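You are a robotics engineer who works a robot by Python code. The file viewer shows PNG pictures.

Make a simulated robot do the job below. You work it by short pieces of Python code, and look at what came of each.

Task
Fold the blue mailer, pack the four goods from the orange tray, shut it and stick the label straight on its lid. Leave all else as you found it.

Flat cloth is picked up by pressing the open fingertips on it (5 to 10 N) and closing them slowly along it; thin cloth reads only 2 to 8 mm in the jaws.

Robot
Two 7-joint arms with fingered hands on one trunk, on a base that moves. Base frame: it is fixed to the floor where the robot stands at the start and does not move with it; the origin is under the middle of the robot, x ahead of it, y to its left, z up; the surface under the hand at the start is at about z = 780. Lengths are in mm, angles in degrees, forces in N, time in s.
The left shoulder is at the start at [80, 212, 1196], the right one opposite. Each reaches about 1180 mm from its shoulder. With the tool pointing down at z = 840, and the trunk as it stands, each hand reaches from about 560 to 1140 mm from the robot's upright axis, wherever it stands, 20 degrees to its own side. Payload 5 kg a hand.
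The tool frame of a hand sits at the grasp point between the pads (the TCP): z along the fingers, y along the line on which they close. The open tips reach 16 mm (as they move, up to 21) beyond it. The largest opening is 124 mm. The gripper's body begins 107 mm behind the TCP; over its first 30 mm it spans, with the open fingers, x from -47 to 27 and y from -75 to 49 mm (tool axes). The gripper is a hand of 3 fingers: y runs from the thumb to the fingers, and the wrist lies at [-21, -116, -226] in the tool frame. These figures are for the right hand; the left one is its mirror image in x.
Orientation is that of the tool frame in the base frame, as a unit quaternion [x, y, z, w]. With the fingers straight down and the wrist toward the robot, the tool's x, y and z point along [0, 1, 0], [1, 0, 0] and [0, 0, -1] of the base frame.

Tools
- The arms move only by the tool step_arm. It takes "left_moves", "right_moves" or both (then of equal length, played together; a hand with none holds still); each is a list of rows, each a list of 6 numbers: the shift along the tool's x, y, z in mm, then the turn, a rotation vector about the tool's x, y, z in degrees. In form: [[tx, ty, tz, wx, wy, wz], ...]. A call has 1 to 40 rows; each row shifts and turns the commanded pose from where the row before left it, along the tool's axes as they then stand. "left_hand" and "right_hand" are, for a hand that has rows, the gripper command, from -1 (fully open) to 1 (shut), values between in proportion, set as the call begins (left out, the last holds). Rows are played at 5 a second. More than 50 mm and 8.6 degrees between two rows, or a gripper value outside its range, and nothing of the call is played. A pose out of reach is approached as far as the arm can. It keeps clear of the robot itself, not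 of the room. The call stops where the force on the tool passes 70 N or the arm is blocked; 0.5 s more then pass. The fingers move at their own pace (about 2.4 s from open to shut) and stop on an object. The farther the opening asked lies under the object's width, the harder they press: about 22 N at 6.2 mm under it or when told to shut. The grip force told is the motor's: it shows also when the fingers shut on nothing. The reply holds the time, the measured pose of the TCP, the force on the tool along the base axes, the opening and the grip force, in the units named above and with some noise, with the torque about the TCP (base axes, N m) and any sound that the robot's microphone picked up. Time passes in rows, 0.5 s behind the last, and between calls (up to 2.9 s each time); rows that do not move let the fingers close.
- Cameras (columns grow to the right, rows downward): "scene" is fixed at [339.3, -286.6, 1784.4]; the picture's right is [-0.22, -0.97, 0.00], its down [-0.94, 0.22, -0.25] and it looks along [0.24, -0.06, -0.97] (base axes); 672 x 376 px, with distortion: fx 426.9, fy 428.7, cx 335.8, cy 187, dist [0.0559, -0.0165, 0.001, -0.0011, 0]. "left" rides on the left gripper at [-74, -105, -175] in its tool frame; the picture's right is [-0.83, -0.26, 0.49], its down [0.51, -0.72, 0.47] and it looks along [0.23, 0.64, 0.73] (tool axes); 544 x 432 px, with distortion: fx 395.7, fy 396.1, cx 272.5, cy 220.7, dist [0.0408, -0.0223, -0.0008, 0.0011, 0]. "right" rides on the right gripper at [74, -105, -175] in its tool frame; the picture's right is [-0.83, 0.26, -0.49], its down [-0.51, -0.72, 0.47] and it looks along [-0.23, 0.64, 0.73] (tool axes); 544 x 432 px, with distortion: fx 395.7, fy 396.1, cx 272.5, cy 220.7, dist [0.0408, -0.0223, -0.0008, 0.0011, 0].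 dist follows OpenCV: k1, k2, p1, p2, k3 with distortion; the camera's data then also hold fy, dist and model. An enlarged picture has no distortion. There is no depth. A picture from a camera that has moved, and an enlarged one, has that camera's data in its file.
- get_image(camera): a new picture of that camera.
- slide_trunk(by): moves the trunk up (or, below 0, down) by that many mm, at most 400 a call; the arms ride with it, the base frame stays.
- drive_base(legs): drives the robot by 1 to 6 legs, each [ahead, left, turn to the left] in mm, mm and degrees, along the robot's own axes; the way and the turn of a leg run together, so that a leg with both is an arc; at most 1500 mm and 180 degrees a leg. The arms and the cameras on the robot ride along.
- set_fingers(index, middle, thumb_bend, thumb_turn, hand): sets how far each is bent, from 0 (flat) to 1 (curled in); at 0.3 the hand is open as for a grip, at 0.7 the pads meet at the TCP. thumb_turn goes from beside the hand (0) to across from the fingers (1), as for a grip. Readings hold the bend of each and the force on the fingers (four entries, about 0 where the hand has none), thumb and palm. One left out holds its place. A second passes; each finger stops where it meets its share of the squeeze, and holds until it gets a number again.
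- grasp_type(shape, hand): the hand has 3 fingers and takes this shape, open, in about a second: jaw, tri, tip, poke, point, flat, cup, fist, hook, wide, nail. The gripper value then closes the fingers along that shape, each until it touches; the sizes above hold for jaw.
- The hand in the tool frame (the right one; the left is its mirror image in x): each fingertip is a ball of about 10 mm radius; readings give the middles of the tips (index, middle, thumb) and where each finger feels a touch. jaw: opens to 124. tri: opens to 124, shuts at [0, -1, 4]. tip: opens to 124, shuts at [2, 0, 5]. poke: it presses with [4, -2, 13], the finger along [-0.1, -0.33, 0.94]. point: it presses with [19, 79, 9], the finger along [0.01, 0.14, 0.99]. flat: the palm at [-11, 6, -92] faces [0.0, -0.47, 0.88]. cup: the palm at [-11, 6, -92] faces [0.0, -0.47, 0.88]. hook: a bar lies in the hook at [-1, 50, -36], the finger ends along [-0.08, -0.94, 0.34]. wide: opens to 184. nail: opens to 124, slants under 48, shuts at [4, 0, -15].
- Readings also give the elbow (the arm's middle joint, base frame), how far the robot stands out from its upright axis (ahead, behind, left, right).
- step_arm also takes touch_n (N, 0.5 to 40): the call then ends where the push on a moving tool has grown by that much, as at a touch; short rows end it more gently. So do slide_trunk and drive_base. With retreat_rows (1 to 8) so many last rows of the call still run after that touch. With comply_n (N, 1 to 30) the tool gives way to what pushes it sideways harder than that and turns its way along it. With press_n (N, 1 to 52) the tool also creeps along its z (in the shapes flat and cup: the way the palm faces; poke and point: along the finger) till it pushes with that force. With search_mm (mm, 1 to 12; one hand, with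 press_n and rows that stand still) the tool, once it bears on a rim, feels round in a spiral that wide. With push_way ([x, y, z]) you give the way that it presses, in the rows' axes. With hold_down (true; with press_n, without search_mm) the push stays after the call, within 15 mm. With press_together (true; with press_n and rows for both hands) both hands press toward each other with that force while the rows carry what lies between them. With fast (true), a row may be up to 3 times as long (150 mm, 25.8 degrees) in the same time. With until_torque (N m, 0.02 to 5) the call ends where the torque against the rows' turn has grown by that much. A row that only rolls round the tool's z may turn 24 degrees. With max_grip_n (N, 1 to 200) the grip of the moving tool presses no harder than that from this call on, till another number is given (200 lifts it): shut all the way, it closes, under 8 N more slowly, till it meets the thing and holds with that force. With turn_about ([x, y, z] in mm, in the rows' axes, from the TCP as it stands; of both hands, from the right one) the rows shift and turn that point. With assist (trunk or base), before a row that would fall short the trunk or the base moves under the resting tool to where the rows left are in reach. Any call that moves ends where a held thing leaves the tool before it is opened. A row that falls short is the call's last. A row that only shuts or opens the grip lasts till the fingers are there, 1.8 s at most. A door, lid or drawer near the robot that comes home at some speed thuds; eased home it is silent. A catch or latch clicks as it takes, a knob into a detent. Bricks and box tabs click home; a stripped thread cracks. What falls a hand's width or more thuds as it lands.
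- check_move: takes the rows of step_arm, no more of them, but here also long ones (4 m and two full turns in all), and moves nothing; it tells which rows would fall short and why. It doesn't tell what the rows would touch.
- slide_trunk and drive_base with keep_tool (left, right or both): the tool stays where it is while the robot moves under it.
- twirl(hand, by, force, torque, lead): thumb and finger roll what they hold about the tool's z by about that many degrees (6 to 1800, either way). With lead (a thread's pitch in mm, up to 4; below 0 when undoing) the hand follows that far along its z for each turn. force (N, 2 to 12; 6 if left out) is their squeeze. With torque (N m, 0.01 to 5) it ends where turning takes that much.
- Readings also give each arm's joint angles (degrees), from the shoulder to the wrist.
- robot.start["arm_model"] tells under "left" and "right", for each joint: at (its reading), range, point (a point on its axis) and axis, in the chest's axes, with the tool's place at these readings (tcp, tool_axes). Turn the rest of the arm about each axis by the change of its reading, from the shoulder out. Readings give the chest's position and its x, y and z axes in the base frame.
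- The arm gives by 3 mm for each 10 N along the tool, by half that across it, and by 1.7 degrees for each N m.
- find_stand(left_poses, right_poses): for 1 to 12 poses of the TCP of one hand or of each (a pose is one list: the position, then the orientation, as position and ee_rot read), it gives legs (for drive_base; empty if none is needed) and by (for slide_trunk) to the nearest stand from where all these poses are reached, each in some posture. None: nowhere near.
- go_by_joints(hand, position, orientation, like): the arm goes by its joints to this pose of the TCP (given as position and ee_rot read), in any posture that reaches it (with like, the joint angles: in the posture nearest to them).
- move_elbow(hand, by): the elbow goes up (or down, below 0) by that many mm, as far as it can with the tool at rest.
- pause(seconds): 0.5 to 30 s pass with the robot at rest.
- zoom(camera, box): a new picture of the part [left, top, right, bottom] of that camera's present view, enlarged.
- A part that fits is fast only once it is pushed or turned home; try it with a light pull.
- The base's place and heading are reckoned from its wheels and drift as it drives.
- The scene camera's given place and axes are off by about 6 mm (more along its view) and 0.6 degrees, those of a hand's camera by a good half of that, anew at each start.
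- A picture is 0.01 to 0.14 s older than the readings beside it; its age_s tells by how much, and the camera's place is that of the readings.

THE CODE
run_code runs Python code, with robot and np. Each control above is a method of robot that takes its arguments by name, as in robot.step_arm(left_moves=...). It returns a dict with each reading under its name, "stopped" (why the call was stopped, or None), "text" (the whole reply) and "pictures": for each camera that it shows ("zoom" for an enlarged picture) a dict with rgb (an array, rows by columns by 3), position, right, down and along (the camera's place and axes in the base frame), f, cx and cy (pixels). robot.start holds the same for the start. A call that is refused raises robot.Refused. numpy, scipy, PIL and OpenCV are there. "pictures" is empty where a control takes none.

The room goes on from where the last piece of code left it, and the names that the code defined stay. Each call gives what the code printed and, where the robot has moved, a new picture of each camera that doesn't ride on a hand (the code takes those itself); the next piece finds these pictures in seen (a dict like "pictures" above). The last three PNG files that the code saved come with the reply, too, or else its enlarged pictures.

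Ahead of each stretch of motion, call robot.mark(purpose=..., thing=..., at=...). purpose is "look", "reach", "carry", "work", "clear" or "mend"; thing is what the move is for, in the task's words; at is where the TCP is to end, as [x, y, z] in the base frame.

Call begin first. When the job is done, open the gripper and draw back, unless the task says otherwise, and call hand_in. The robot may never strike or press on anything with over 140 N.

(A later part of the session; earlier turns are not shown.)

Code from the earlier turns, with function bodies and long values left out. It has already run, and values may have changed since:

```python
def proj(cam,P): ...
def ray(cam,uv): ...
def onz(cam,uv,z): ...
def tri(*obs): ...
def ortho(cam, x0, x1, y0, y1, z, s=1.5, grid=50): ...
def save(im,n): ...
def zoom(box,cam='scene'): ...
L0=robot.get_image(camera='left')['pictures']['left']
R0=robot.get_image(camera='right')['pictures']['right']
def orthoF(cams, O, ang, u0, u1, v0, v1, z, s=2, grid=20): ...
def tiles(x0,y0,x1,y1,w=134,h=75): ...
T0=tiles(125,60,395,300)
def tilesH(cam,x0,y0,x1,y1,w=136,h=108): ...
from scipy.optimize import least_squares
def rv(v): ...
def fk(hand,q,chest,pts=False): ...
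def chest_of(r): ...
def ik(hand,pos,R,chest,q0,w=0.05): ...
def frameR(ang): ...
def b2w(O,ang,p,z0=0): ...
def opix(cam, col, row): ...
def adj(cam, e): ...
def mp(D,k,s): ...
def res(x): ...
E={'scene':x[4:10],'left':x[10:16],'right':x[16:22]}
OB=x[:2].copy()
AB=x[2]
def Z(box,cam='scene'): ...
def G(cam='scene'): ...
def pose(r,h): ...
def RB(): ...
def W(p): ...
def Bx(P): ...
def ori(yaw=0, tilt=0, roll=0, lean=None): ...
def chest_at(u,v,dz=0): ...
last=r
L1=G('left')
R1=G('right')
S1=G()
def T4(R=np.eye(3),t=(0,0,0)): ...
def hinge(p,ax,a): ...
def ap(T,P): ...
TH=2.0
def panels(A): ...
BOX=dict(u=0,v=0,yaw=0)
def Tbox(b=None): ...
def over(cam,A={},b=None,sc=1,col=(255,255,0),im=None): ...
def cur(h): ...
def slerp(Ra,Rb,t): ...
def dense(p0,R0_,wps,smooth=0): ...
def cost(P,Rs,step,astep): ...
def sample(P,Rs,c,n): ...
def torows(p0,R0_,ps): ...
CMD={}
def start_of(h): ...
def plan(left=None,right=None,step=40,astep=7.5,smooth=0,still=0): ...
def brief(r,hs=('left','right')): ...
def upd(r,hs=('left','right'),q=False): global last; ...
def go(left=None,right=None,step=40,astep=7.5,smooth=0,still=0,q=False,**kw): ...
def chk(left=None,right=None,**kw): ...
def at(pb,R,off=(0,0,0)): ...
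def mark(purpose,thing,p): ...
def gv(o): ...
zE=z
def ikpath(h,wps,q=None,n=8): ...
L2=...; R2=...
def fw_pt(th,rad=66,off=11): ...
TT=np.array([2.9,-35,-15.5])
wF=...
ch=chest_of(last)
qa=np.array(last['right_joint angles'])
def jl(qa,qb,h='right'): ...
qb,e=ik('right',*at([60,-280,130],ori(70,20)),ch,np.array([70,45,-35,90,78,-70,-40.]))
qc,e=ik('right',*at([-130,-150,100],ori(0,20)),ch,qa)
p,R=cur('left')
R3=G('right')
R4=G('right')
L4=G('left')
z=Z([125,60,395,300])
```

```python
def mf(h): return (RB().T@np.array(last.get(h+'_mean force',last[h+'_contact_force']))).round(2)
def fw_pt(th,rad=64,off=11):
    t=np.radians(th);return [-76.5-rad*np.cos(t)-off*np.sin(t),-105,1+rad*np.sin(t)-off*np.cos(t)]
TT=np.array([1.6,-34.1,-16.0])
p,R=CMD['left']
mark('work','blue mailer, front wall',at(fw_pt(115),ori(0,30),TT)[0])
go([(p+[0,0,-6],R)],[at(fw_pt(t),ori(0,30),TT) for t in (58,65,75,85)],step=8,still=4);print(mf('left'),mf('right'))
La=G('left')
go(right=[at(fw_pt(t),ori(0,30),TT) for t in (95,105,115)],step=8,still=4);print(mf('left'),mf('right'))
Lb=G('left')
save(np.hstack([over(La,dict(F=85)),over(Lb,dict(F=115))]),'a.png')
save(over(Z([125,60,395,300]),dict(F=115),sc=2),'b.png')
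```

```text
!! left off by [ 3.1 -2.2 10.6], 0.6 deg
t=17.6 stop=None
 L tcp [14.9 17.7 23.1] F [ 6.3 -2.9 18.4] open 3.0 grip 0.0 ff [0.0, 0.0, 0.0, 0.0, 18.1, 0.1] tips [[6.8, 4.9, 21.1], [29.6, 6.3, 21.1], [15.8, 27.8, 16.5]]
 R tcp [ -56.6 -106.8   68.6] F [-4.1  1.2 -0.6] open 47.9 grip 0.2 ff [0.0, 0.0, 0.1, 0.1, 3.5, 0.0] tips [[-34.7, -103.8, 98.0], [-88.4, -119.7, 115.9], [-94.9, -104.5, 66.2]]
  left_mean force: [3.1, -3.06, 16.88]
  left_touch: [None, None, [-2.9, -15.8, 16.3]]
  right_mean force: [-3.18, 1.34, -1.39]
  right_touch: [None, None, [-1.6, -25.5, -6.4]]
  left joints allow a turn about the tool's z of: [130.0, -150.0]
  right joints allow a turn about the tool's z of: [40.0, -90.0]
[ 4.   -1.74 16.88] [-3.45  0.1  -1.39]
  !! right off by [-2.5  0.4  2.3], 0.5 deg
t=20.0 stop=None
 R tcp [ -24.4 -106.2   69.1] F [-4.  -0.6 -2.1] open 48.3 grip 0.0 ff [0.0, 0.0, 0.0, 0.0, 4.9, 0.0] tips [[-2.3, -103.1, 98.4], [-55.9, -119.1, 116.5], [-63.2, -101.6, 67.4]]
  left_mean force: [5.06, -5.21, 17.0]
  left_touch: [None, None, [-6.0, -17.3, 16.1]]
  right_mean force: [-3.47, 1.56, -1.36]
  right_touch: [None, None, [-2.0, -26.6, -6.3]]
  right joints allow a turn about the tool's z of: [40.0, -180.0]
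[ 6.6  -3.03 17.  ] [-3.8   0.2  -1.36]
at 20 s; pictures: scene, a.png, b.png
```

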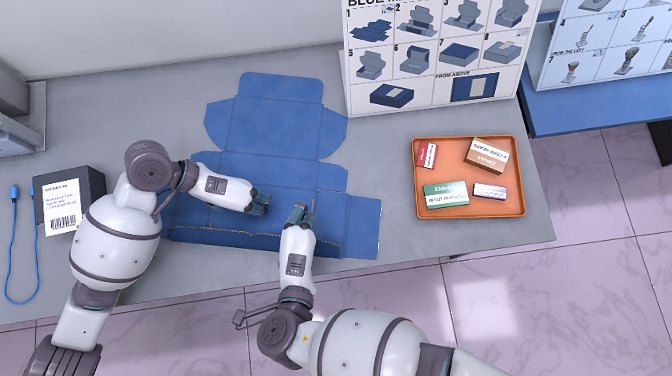

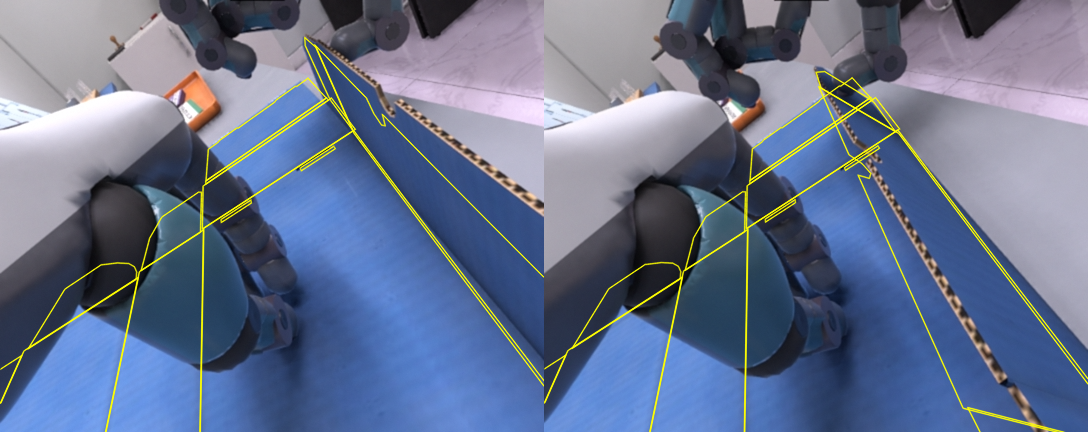

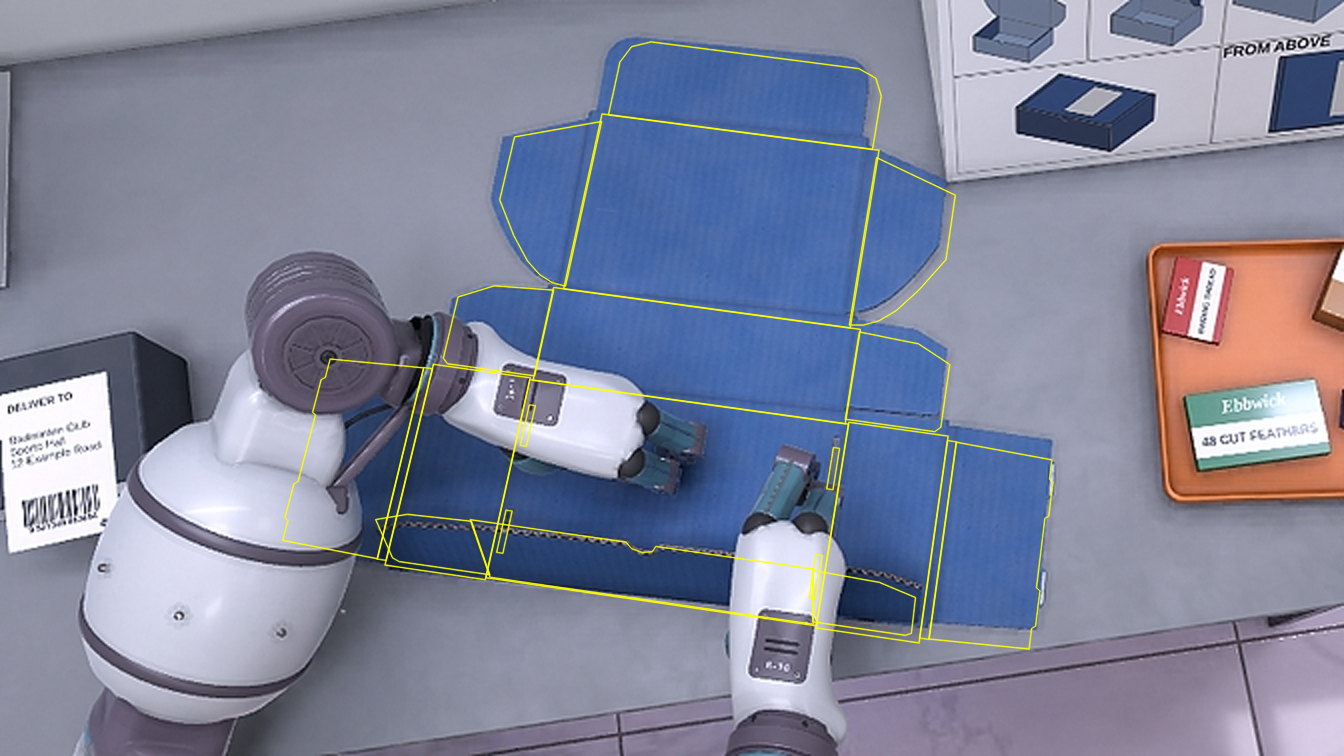

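```python
def fitbox(obs,A0={},free=('u','v','yaw'),b0=None,show=True):
    # obs: (cam, uv, panel, flat point (u,v[,w]))
    b0=dict(b0 or BOX);A0=dict(A0)
    def un(x):
        b=dict(b0);A=dict(A0)
        for k,v in zip(free,x):
            if k in('u','v','w','yaw','rx','ry'): b[k]=v
            else: A[k]=v
        return b,A
    def f(x):
        b,A=un(x);T=Tbox(b);Pn=panels(A);r=[]
        for cam,uv,k,p in obs:
            P=ap(T@Pn[k][0],[p[0],p[1],p[2] if len(p)>2 else TH]);d=np.linalg.norm(P-cam['position'])
            r+=list((proj(cam,P)-uv)*d/cam['f'])
        return np.array(r)
    x0=[b0.get(k,0) if k in('u','v','w','yaw','rx','ry') else A0.get(k,0) for k in free]
    s=least_squares(f,x0);b,A=un(s.x)
    if show: print({k:round(float(v),1) for k,v in zip(free,s.x)},'res mm',s.fun.round(1))
    return b,A
mark('clear','blue mailer, front wall',at(fw_pt(85),ori(0,30),TT)[0])
go(right=[at(fw_pt(t),ori(0,30),TT) for t in (108,100)],step=8,still=6);print(mf('left'),mf('right'))
La=G('left');save(over(La,dict(F=93),dict(u=4,v=0,yaw=2),sc=2),'a.png')
zA=Z([125,60,395,300]);save(over(zA,dict(F=93),dict(u=4,v=0,yaw=2),sc=2),'b.png')
```

```text
!! right off by [-0.3  0.6  3.1], 0.4 deg
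t=21.9 stop=None
 R tcp [ -38.9 -106.    72.2] F [-1.2 -0.3  2.2] open 47.6 grip 0.2 ff [0.1, 0.0, 0.1, 0.1, 3.4, 0.1] tips [[-16.9, -102.8, 101.5], [-70.5, -118.7, 119.7], [-77.5, -102.6, 69.8]]
  left_mean force: [3.78, -2.11, 17.53]
  left_touch: [None, None, [-5.0, -16.9, 16.1]]
  right_mean force: [-2.24, 0.13, 0.51]
  right_touch: [None, None, [-2.0, -26.1, -6.1]]
  right joints allow a turn about the tool's z of: [40.0, -190.0]
[ 4.29 -0.6  17.53] [-2.14 -0.69  0.51]
at 22 s; pictures: scene, a.png, b.png
```

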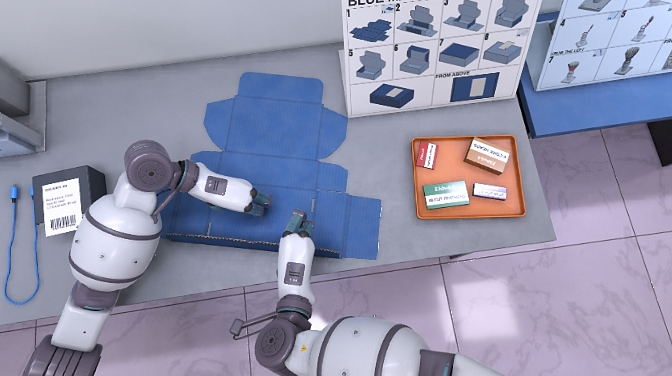

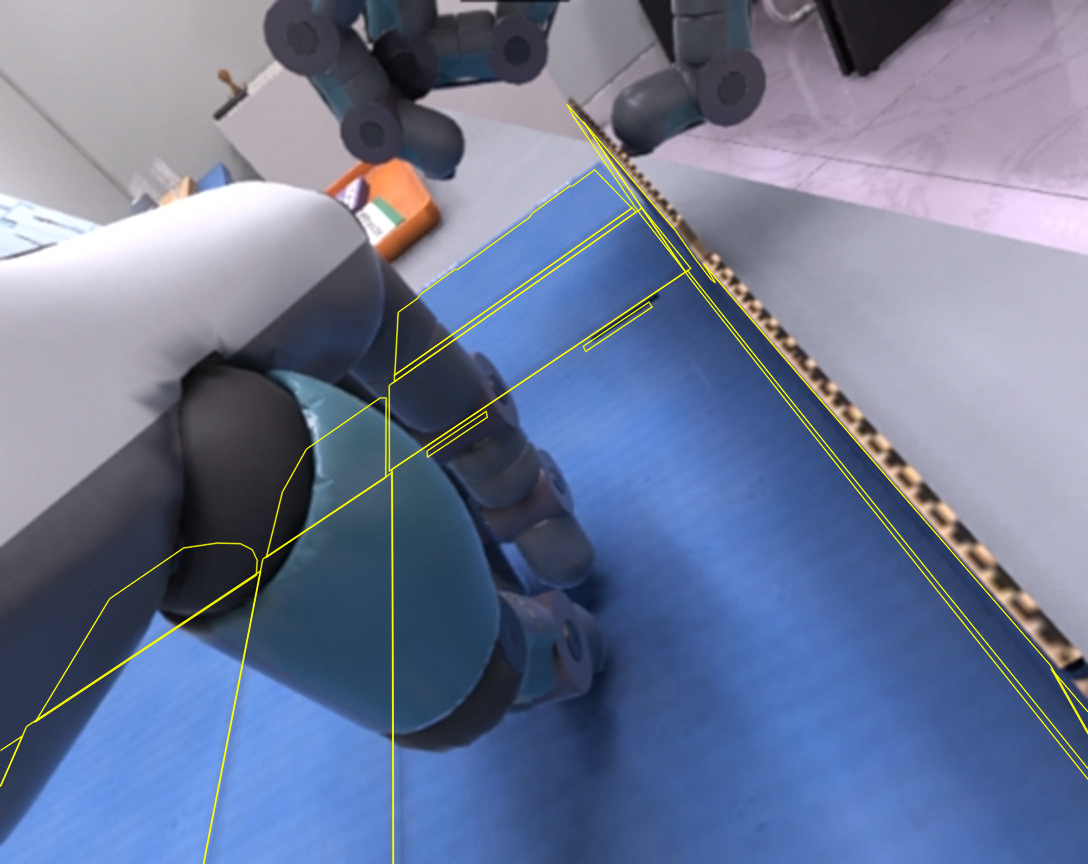

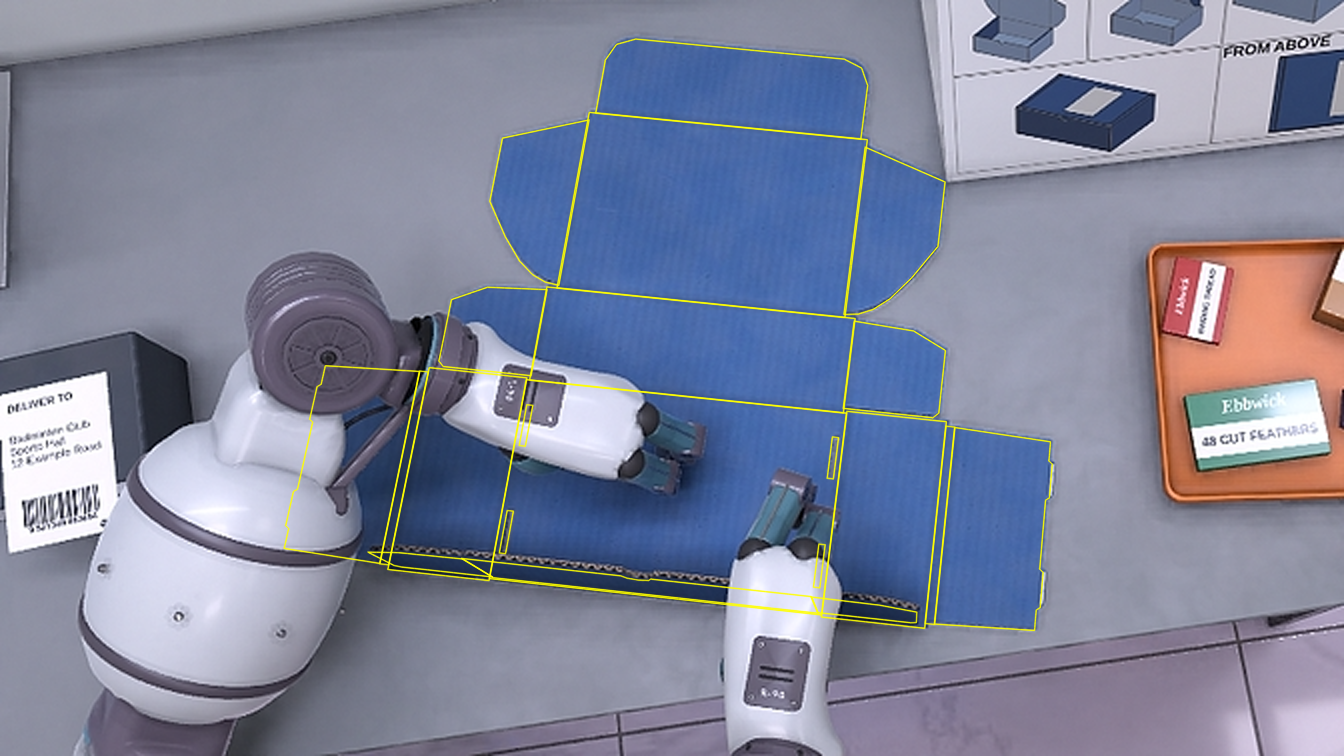

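```python
def rebase(b):
    global OB,AB
    p=W([b.get('u',0),b.get('v',0),0]);OB=p[:2].copy();AB=AB+b.get('yaw',0);print('box at',OB,AB)
rebase(dict(u=4,v=0,yaw=2))
def fw_pt(th,rad=63,off=12):
    t=np.radians(th);return [-76.5-rad*np.cos(t)-off*np.sin(t),-100,1+rad*np.sin(t)-off*np.cos(t)]
mark('work','blue mailer, front wall',at(fw_pt(137),ori(0,28),TT)[0])
go(right=[at(fw_pt(t),ori(0,28),TT) for t in (105,115,125,132,137)],step=9,still=4);print(mf('left'),mf('right'))
La=G('left');za=Z([125,150,395,300])
mark('clear','blue mailer, front wall',at(fw_pt(65),ori(0,28),TT)[0])
go(right=[at(fw_pt(t),ori(0,28),TT) for t in (125,115,105,95,85,75,65)],step=14,still=3);print(mf('left'),mf('right'))
Lb=G('left');zb=Z([125,150,395,300])
save(np.hstack([over(La,dict(F=135)),over(Lb,dict(F=88))]),'a.png')
save(np.vstack([over(za,dict(F=135),sc=1.5),over(zb,dict(F=88),sc=1.5)]),'b.png')
```

```text
box at [ 564.29 -145.36] -19.15061482219067
  !! right off by [-1.5 -0.4  3.4], 0.5 deg
t=24.3 stop=None
 R tcp [  -2.5 -102.    58. ] F [-4.2  0.1  2.7] open 47.5 grip 0.1 ff [0.0, 0.0, 0.0, 0.0, 4.6, 0.1] tips [[20.5, -98.8, 86.6], [-32.6, -114.4, 106.5], [-40.5, -97.8, 56.3]]
  left_mean force: [2.14, -0.13, 17.87]
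  left_touch: [None, None, [-5.0, -17.5, 16.1]]
  right_mean force: [-3.87, 1.23, 1.74]
  right_touch: [None, None, [-1.3, -25.7, -6.1]]
  right joints allow a turn about the tool's z of: [40.0, -160.0]
[ 2.06  0.58 17.87] [-4.06 -0.11  1.74]
t=27.4 stop=None
 R tcp [ -75.3 -101.8   55.4] F [-0.9 -0.8  0.3] open 46.8 grip 0.1 ff [0.1, 0.0, 0.0, 0.1, 0.0, 0.1] tips [[-52.4, -98.6, 84.0], [-105.5, -114.0, 103.8], [-112.4, -98.7, 52.9]]
  left_mean force: [1.47, 0.03, 17.47]
  left_touch: [None, None, [-4.4, -16.9, 16.6]]
  right_mean force: [-0.03, 0.03, 0.03]
  right joints allow a turn about the tool's z of: [40.0, -190.0]
[ 1.38  0.51 17.47] [-0.04  0.02  0.03]
at 27 s; pictures: scene, a.png, b.png
```

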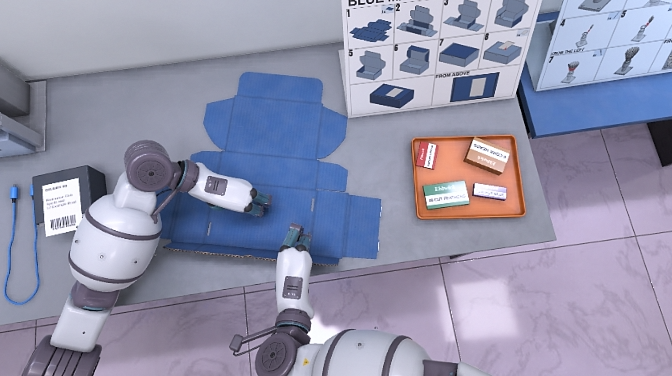

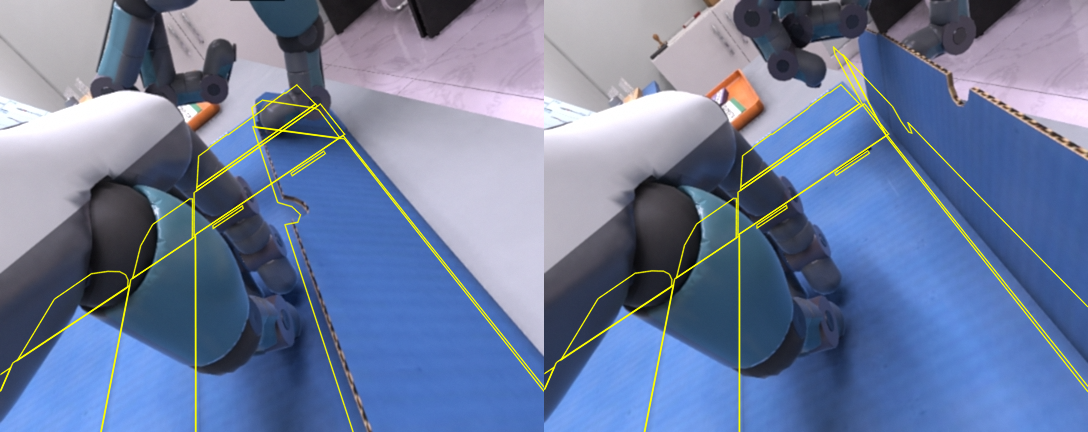

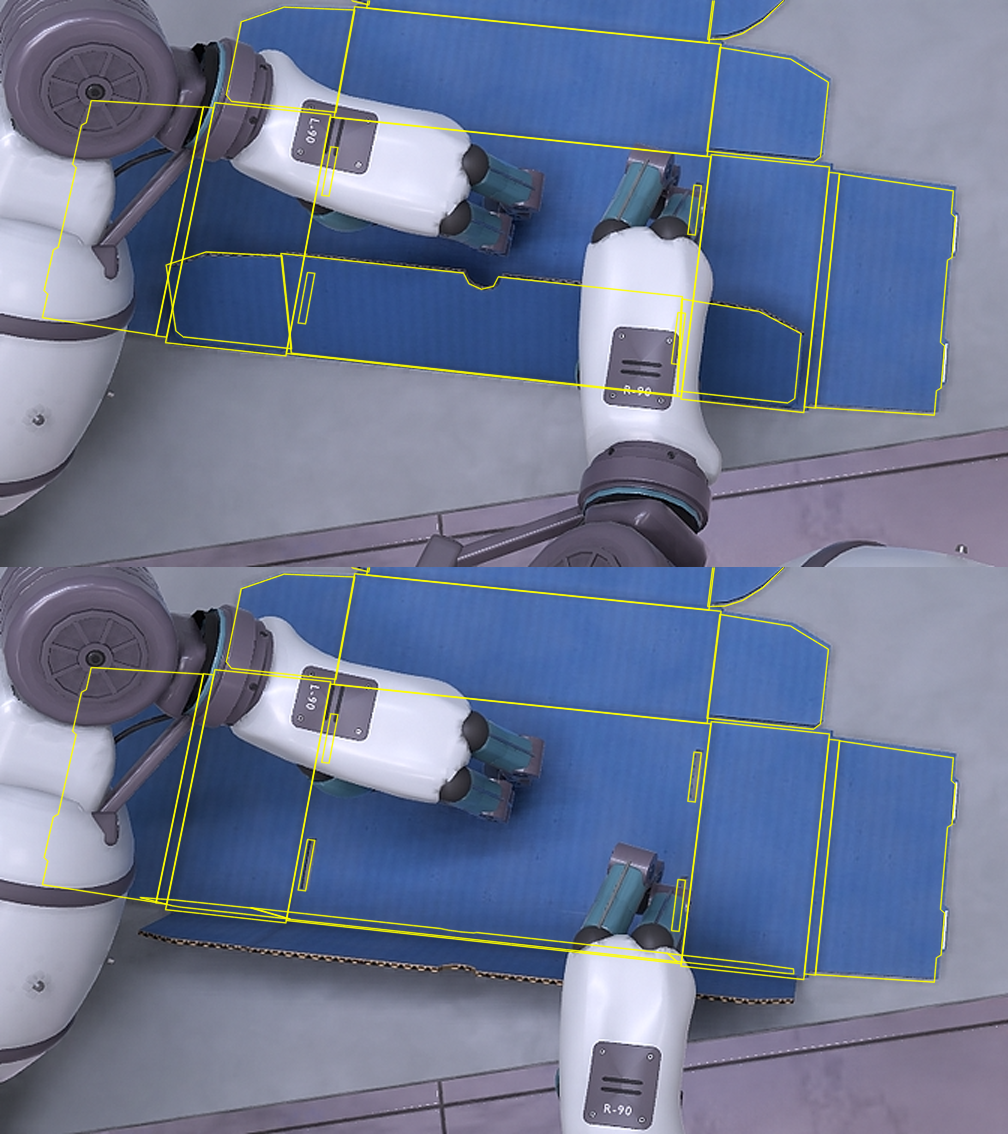

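```python
zb=Z([125,60,395,300]);
save(over(zb,dict(F=68),sc=2),'a.png');save(over(G('left'),dict(F=68),sc=2),'b.png');save(over(G('right'),dict(F=68),sc=2),'c.png')
print('edge',[Bx(onz(zE,p,781)) for p in[(180,190),(670,118)]])
print('back',[Bx(onz(S1,p,781)) for p in[(60,82),(200,59),(335,43)]])
```

```text
edge [array([-109.05, -191.58,    0.  ]), array([ -52.19, -412.82,    0.  ])]
back [array([289.88, 554.5 ,   0.  ]), array([395.1 , 218.81,   0.  ]), array([ 480.48, -125.18,    0.  ])]
at 27 s; pictures: a.png, b.png, c.png
```

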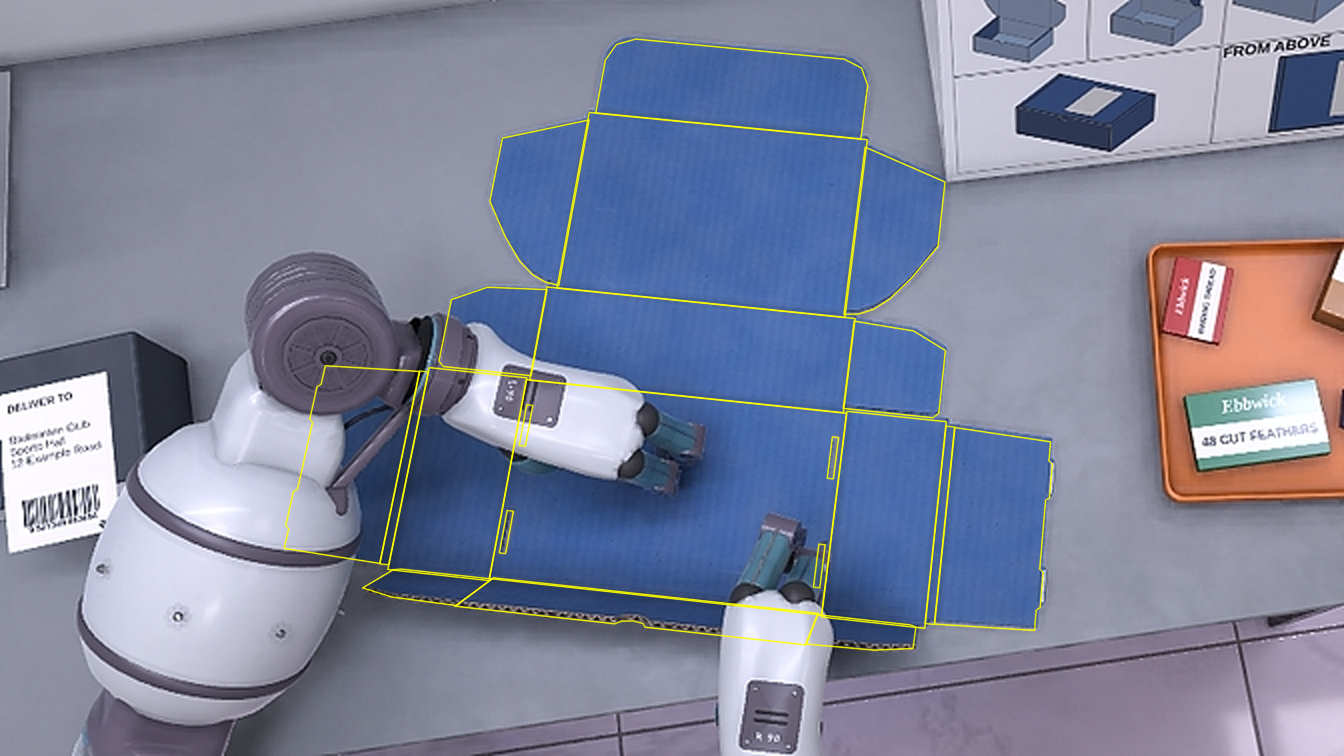

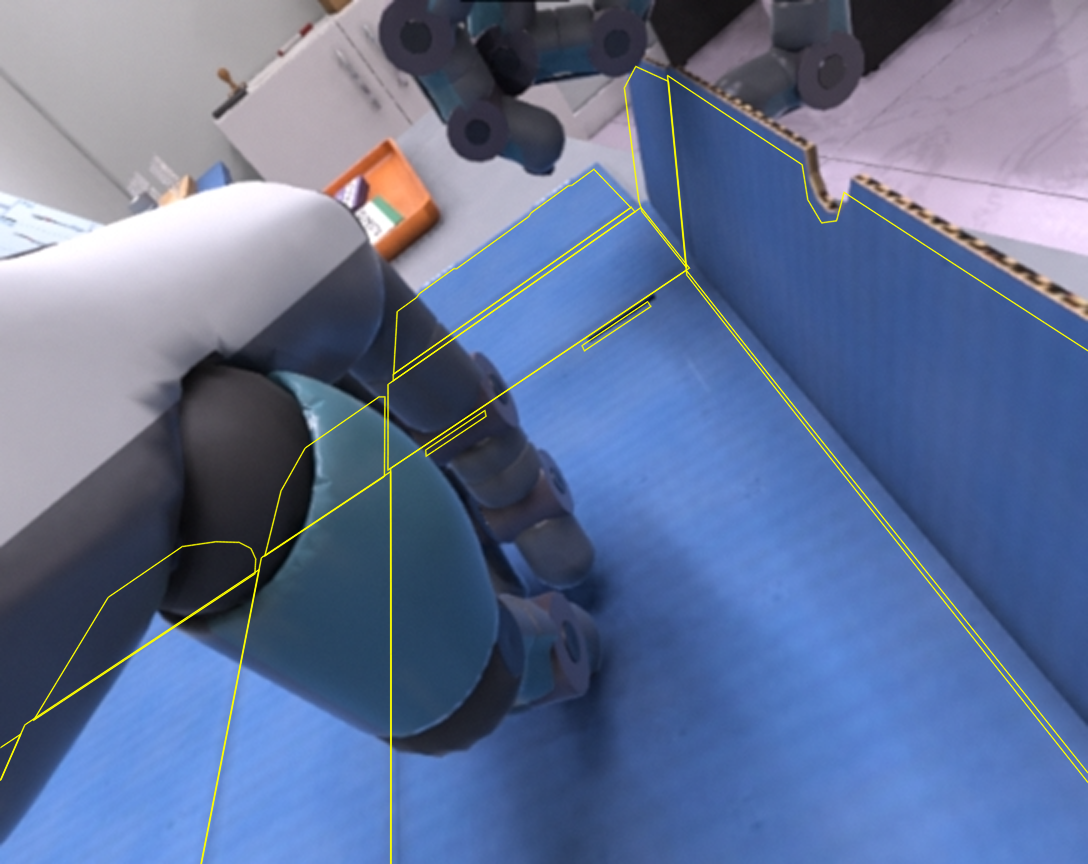

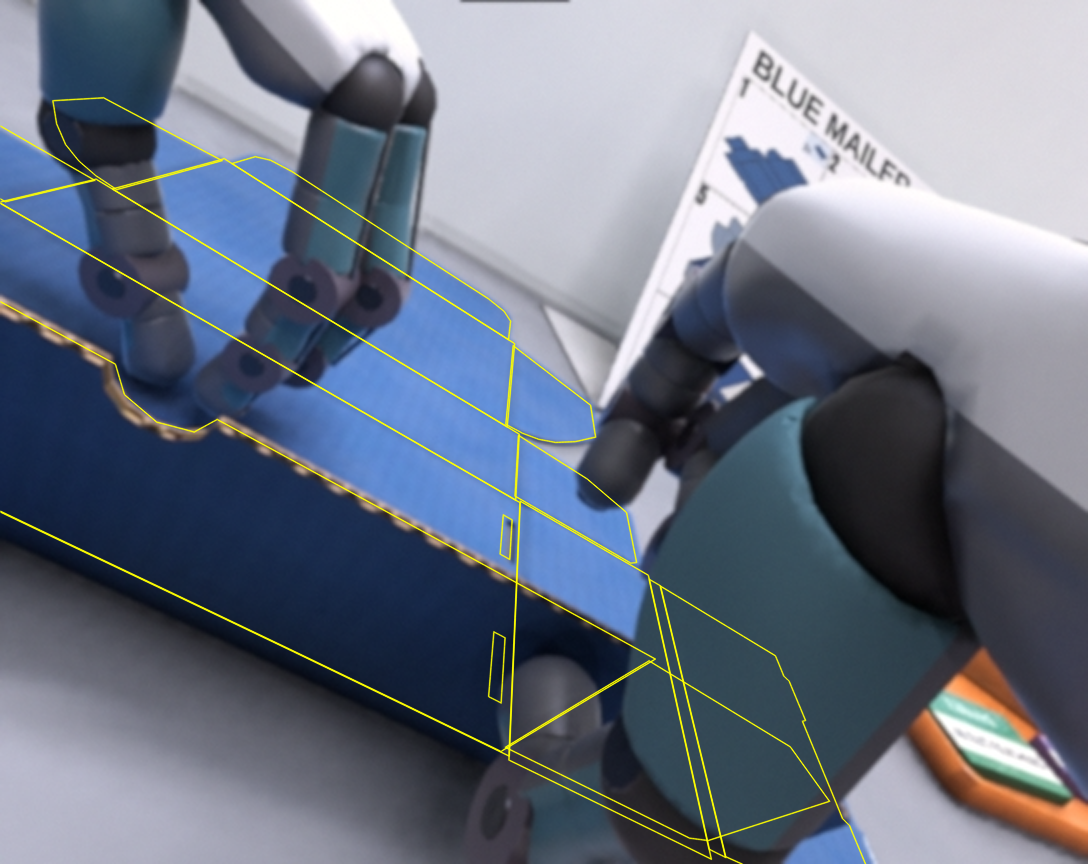

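```python
PN=np.array([4,0,-15.])
def fwm(th,rad=60,v=-100,du=0):
    t=np.radians(th);return [du-76.5-rad*np.cos(t),v,1+rad*np.sin(t)]
pl,Rl=CMD['left'];dU=RB()@np.array([-42,0,0.])
wl=[(pl+[0,0,4],Rl),(pl+dU+[0,0,4],Rl)]
wr=[at(fwm(67,du=-42),ori(0,30),PN)]
chk(wl,wr,step=8)
rr=[at(fwm(t,du=-42),ori(0,30+(67-t)*.15),PN) for t in(67,55,45,35,25,15,8)]
chk(right=rr,step=10)
```

```text
every row is in reach
left fingertips at the last pose, as now bent (base frame): [[528.0, -126.0, 795.0], [549.0, -134.0, 795.0], [544.0, -107.0, 791.0]]
right fingertips at the last pose, as now bent (base frame): [[426.0, -205.0, 854.0], [369.0, -202.0, 872.0], [369.0, -185.0, 822.0]]
every row is in reach
right fingertips at the last pose, as now bent (base frame): [[389.0, -192.0, 812.0], [331.0, -188.0, 821.0], [338.0, -174.0, 771.0]]
at 27 s; pictures: scene
```

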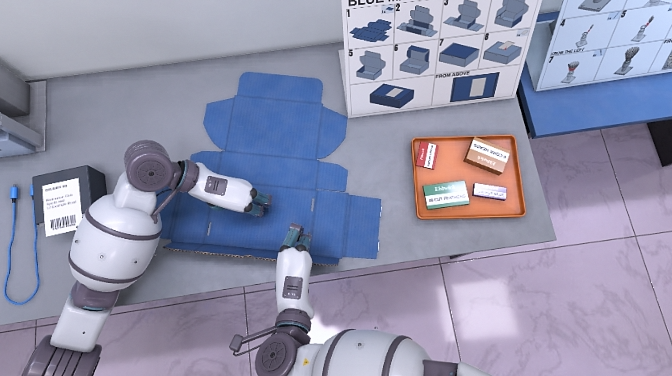

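```python
mark('carry','blue mailer',wl[-1][0])
go(wl,wr,step=9,still=2);print(mf('left'),mf('right'))
zb=Z([125,60,395,300]);bb=dict(u=-38)
save(over(zb,dict(F=67),bb,sc=2),'a.png');save(np.hstack([over(G('left'),dict(F=67),bb),over(G('right'),dict(F=67),bb)]),'b.png')
```

```text
!! left off by [ 0.5 -0.1  5.5], 0.4 deg
t=29.3 stop=None
 L tcp [-33.   19.5  22. ] F [ 4.3  1.7 11.2] open 6.1 grip 0.1 ff [0.0, 0.0, 0.0, 0.1, 11.6, 0.0] tips [[-41.5, 7.0, 20.0], [-18.7, 7.7, 19.9], [-34.1, 31.1, 15.1]]
 R tcp [-132.6 -103.9   42.9] F [0.4 1.1 0.2] open 46.8 grip 0.0 ff [0.2, 0.2, 0.1, 0.1, 0.0, 0.1] tips [[-110.6, -100.9, 72.2], [-164.2, -116.4, 90.4], [-169.7, -100.9, 39.4]]
  left_mean force: [3.54, -0.38, 11.4]
  left_touch: [None, None, [-5.5, -17.6, 15.9]]
  right_mean force: [-0.18, -0.37, 0.47]
  left joints allow a turn about the tool's z of: [140.0, -150.0]
  right joints allow a turn about the tool's z of: [40.0, -100.0]
[ 3.47  0.8  11.4 ] [-0.05 -0.41  0.47]
at 29 s; pictures: scene, a.png, b.png
```

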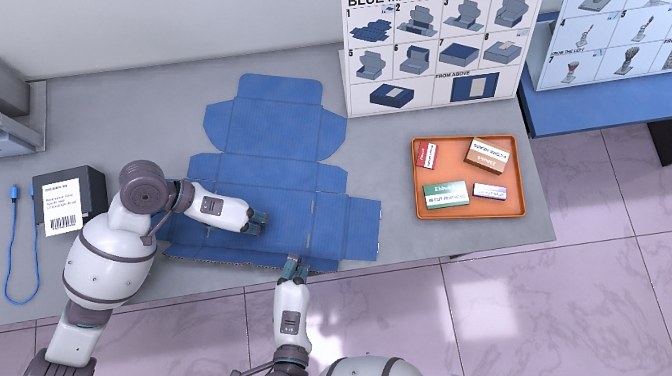

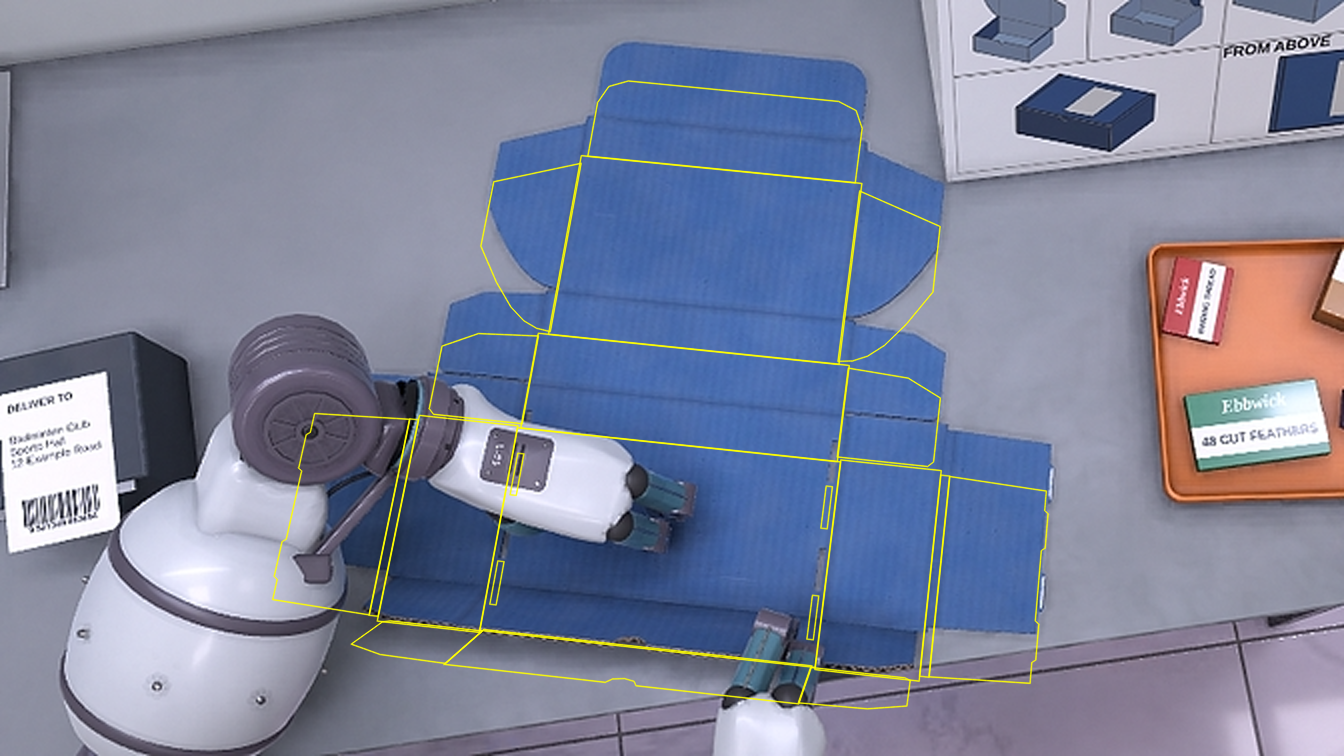

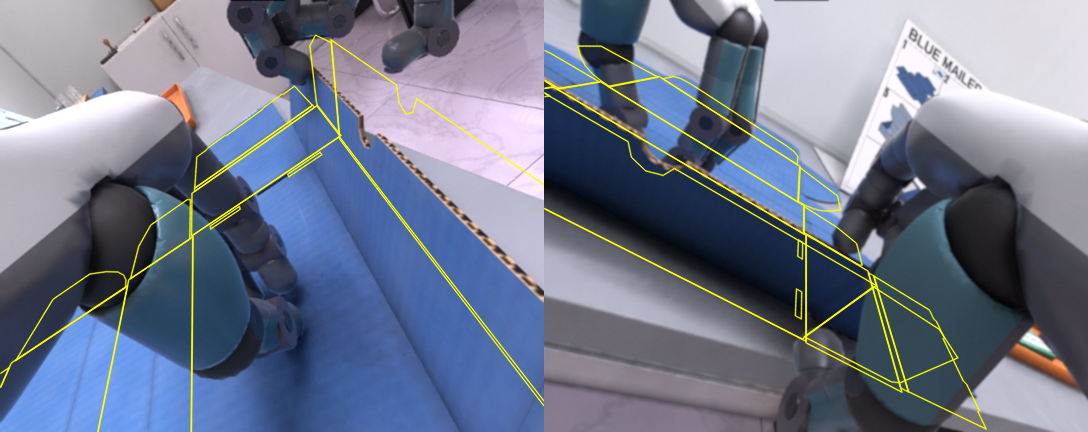

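```python
bb=dict(u=-3)
z1=Z([230,0,460,180],'left');save(over(z1,dict(F=55),bb,sc=2),'a.png')
z2=Z([150,200,390,300]);save(over(z2,dict(F=55),bb,sc=2),'b.png')
```

```text
at 29 s; pictures: a.png, b.png
```

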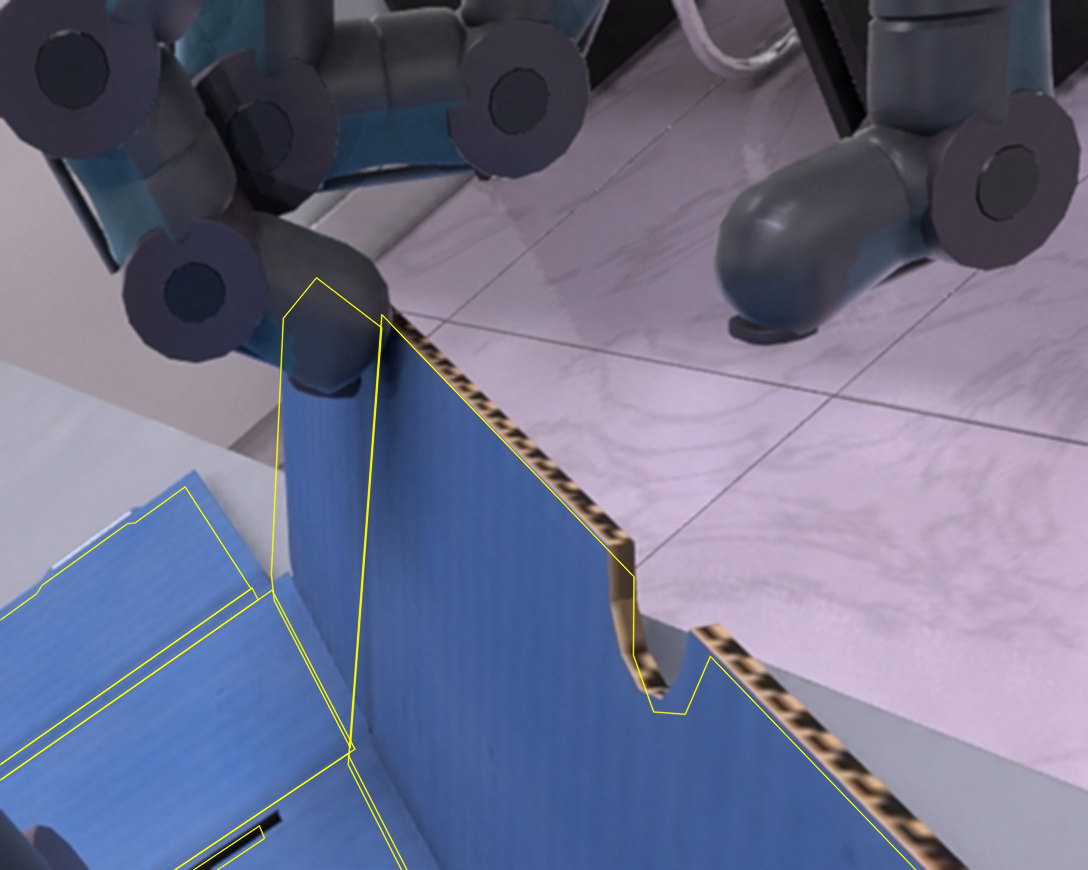

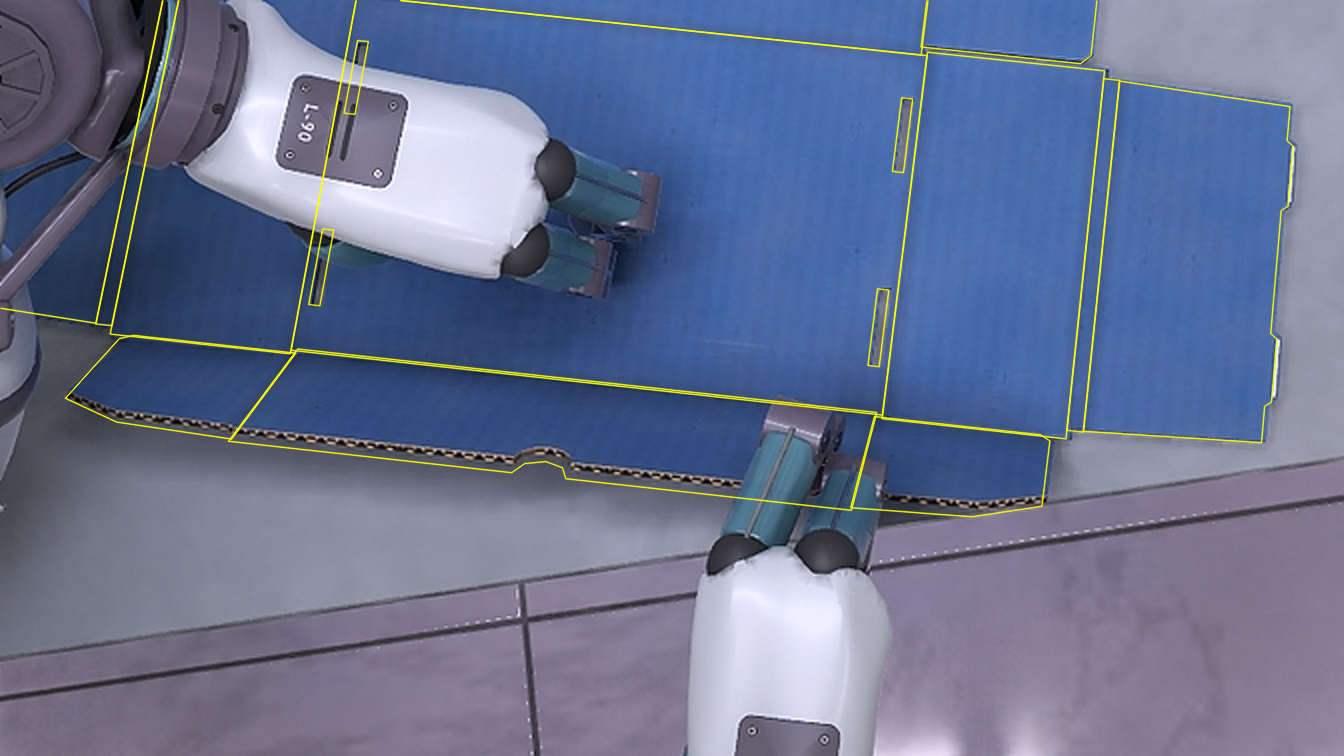

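```python
from scipy.ndimage import map_coordinates
def blue(rgb):
    f=rgb.astype(float);return (f[...,2]-f[...,0])/(f[...,2]+f[...,0]+40)
def flat_edges():
    e=[((-151.8,14),(-151.8,119)),((-134,193.1),(-86,193.1)),((86,193.1),(132,193.1)),((147,167),(134,193.1)),((-147,167),(-134,193.1)),((74.2,209),(71,277)),((-74.2,209),(-71,277)),((-22,279.3),(22,279.3)),((59,279.3),(69,279.3)),((-59,279.3),(-69,279.3)),
       ((221,178.6),(270,178.6)),((274,175.5),(295,115)),((306,107.7),(345,107.7)),((371.5,0),(371.5,80)),((150,124),(147.2,164))]
    return e+[((a[0],-a[1]),(b[0],-b[1])) for a,b in e]
def find_edges(cam,segs3,rad=7,stepmm=5):
    B=blue(cam['rgb']);h,w=B.shape;out=[]
    for j,(a,b) in enumerate(segs3):
        n=max(2,int(np.linalg.norm(b-a)/stepmm))
        for t in np.linspace(0,1,n):
            P=a+t*(b-a);d=P-cam['position'];zc=d@cam['along']
            if zc<30 or np.linalg.norm(d)>1.45*zc: continue
            uv=proj(cam,P);tg=proj(cam,P+(b-a)/np.linalg.norm(b-a))-uv;tg/=np.linalg.norm(tg);nr=np.array([-tg[1],tg[0]])
            s=np.arange(-rad,rad+.01,.25);pts=uv+s[:,None]*nr
            if pts.min()<1 or pts[:,0].max()>w-2 or pts[:,1].max()>h-2: continue
            v=np.mean([map_coordinates(B,[(pts+k*tg)[:,1],(pts+k*tg)[:,0]],order=1) for k in(-1,0,1)],0)
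            lo,hi=v[:4].mean(),v[-4:].mean()
            if max(lo,hi)<.22 or min(lo,hi)>.1: continue
            if lo>hi: v=v[::-1];pts=pts[::-1];lo,hi=hi,lo
            i=np.where(v<(hi+max(lo,0.03))/2)[0][-1]
            if i>=len(v)-2: continue
            out.append((j,t,(pts[i]+pts[i+1])/2,nr))
    return out
FE=flat_edges();Ofit=np.array([560.56,-143.92]);Afit=-21.15
def seg3(O,A,z): return [(b2w(O,A,[*a,0],z),b2w(O,A,[*b,0],z)) for a,b in FE]
views=[('left',adj(L0,E['left']),0),('right',adj(R0,E['right']),0),('left',L1,1),('right',R1,1),('left',L2,1),('right',R2,1)]+[('scene',adj(t,E['scene']),0) for t in T0]
ED=[find_edges(c,seg3(Ofit,Afit,783),rad=8 if n!='scene' else 12,stepmm=5 if n!='scene' else 12) for n,c,_ in views];print([len(e) for e in ED])
def res2(x,det=False):
    r=[];e={'scene':x[7:13],'left':x[13:19],'right':x[19:25]};rr=[]
    for (n,c,post),ed in zip(views,ED):
        if not ed: continue
        O=x[:2] if post else x[:2]+x[4:6];A=x[2] if post else x[2]+x[6]
        S=seg3(O,A,x[3]);cc=adj(c,e[n]);P=np.array([S[j][0]+t*(S[j][1]-S[j][0]) for j,t,_,_ in ed])
        d=((proj(cc,P)-np.array([q[2] for q in ed]))*np.array([q[3] for q in ed])).sum(1)/(1.2 if n!='scene' else 3)
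        rr.append(d);r+=list(np.sign(d)*np.sqrt(2*(np.sqrt(1+d*d)-1)))
    if det: return rr
    r+=list((x[7:13]+E['scene'])/[4,4,7,.4,.4,.4])+list((x[13:19]+E['left'])/[2,2,3,.25,.25,.25])+list((x[19:25]+E['right'])/[2,2,3,.25,.25,.25])+[(x[3]-783)/.5]+list(x[4:7]/[4,4,.4])
    return np.array(r)
s=least_squares(res2,np.r_[Ofit,Afit,783,np.zeros(21)]);x=s.x
print(x[:7],x[7:13],x[13:19],x[19:25],[round(float(np.median(np.abs(d))),2) for d in res2(x,True)],sep='\n')
```

```text
[66, 93, 90, 35, 38, 103, 13, 17, 19, 21, 24, 7, 0, 17, 21, 13, 14, 21]
[ 558.64 -138.29  -20.95  782.85    0.8    -3.81   -0.05]
[ 1.23  0.6   2.15 -0.03 -0.16 -0.14]
[-1.13  1.85  1.59 -0.18  0.14  0.02]
[ 1.1   1.41  3.12  0.17 -0.52  0.16]
[0.18, 0.21, 0.14, 0.23, 0.12, 0.18, 0.04, 0.04, 0.05, 0.06, 0.03, 0.05, 0.06, 0.03, 0.09, 0.08, 0.08]
at 29 s; pictures: none, as the robot has not moved
```

```python
E2={'scene':x[7:13].copy(),'left':x[13:19].copy(),'right':x[19:25].copy()}
SH=dict(Opost=np.r_[x[:2],0],Opre=np.r_[x[:2]+x[4:6],0],dA=-x[6])
def fix(cam,n):
    c=adj(adj(cam,E[n]),E2[n])
    if n=='scene':
        R=frameR(SH['dA']);c['position']=R@(c['position']-SH['Opre'])+SH['Opost']
        for k in('right','down','along'): c[k]=R@c[k]
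    return c
def refix(cam,n):  # for pictures taken with the first calibration
    c=adj(cam,E2[n])
    if n=='scene':
        R=frameR(SH['dA']);c['position']=R@(c['position']-SH['Opre'])+SH['Opost']
        for k in('right','down','along'): c[k]=R@c[k]
    return c
def Z(box,cam='scene'): return fix(zoom(box,cam),cam)
def G(cam='scene'): return fix(robot.get_image(camera=cam)['pictures'][cam],cam)
zE=refix(zE,'scene');S1=refix(S1,'scene')
ZT=780.85
OB=OB+(x[:2]-Ofit);AB=AB+(x[2]-Afit)
def flatfit(which,b=None,box=(125,60,395,300),rad=14):
    cam=Z(box);b=dict(b or BOX)
    segs=[(np.array([*p,TH]),np.array([*q,TH])) for p,q in FE if which(p,q)]
    for it in range(2):
        T=Tbox(b);ed=find_edges(cam,[(ap(T,p),ap(T,q)) for p,q in segs],rad=rad if it==0 else 5,stepmm=4)
        P=np.array([segs[j][0]+t*(segs[j][1]-segs[j][0]) for j,t,_,_ in ed]);U=np.array([q[2] for q in ed]);N=np.array([q[3] for q in ed])
        s=least_squares(lambda y:((proj(cam,ap(Tbox(dict(u=y[0],v=y[1],yaw=y[2])),P))-U)*N).sum(1),[b.get('u',0),b.get('v',0),b.get('yaw',0)],loss='soft_l1',f_scale=.5)
        b=dict(u=s.x[0],v=s.x[1],yaw=s.x[2])
    print('fit',s.x,len(ed),np.median(np.abs(s.fun)));return b
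bb=flatfit(lambda p,q:min(p[0],q[0])>-80,dict(u=-3));rebase(bb)
save(np.hstack([over(G('left'),dict(F=59)),over(G('right'),dict(F=59))]),'a.png');print(brief(last))
EDGE=[onz(zE,p,781) for p in[(180,190),(670,118)]];print([Bx(p) for p in EDGE])
```

```text
fit [-3.33 -1.02  0.25] 220 0.1132814708156705
box at [ 558.89 -139.61] -18.70714779846888
t=29.3 stop=None
 L tcp [-25.9  16.   22.1] F [ 4.3  1.7 11.2] open 6.1 grip 0.1 ff [0.0, 0.0, 0.0, 0.1, 11.6, 0.0] tips [[-34.5, 3.6, 20.2], [-11.6, 4.1, 20.1], [-26.9, 27.6, 15.2]]
 R tcp [-126.5 -106.6   43. ] F [0.4 1.1 0.2] open 46.8 grip 0.0 ff [0.2, 0.2, 0.1, 0.1, 0.0, 0.1] tips [[-104.4, -103.7, 72.3], [-158.2, -118.9, 90.5], [-163.5, -103.3, 39.5]]
  left_mean force: [3.54, -0.38, 11.4]
  left_touch: [None, None, [-5.5, -17.6, 15.9]]
  right_mean force: [-0.18, -0.37, 0.47]
  left joints allow a turn about the tool's z of: [140.0, -150.0]
  right joints allow a turn about the tool's z of: [40.0, -100.0]
[array([-106.24, -190.28,    0.15]), array([ -50.42, -411.14,    0.15])]
at 29 s; pictures: a.png
```

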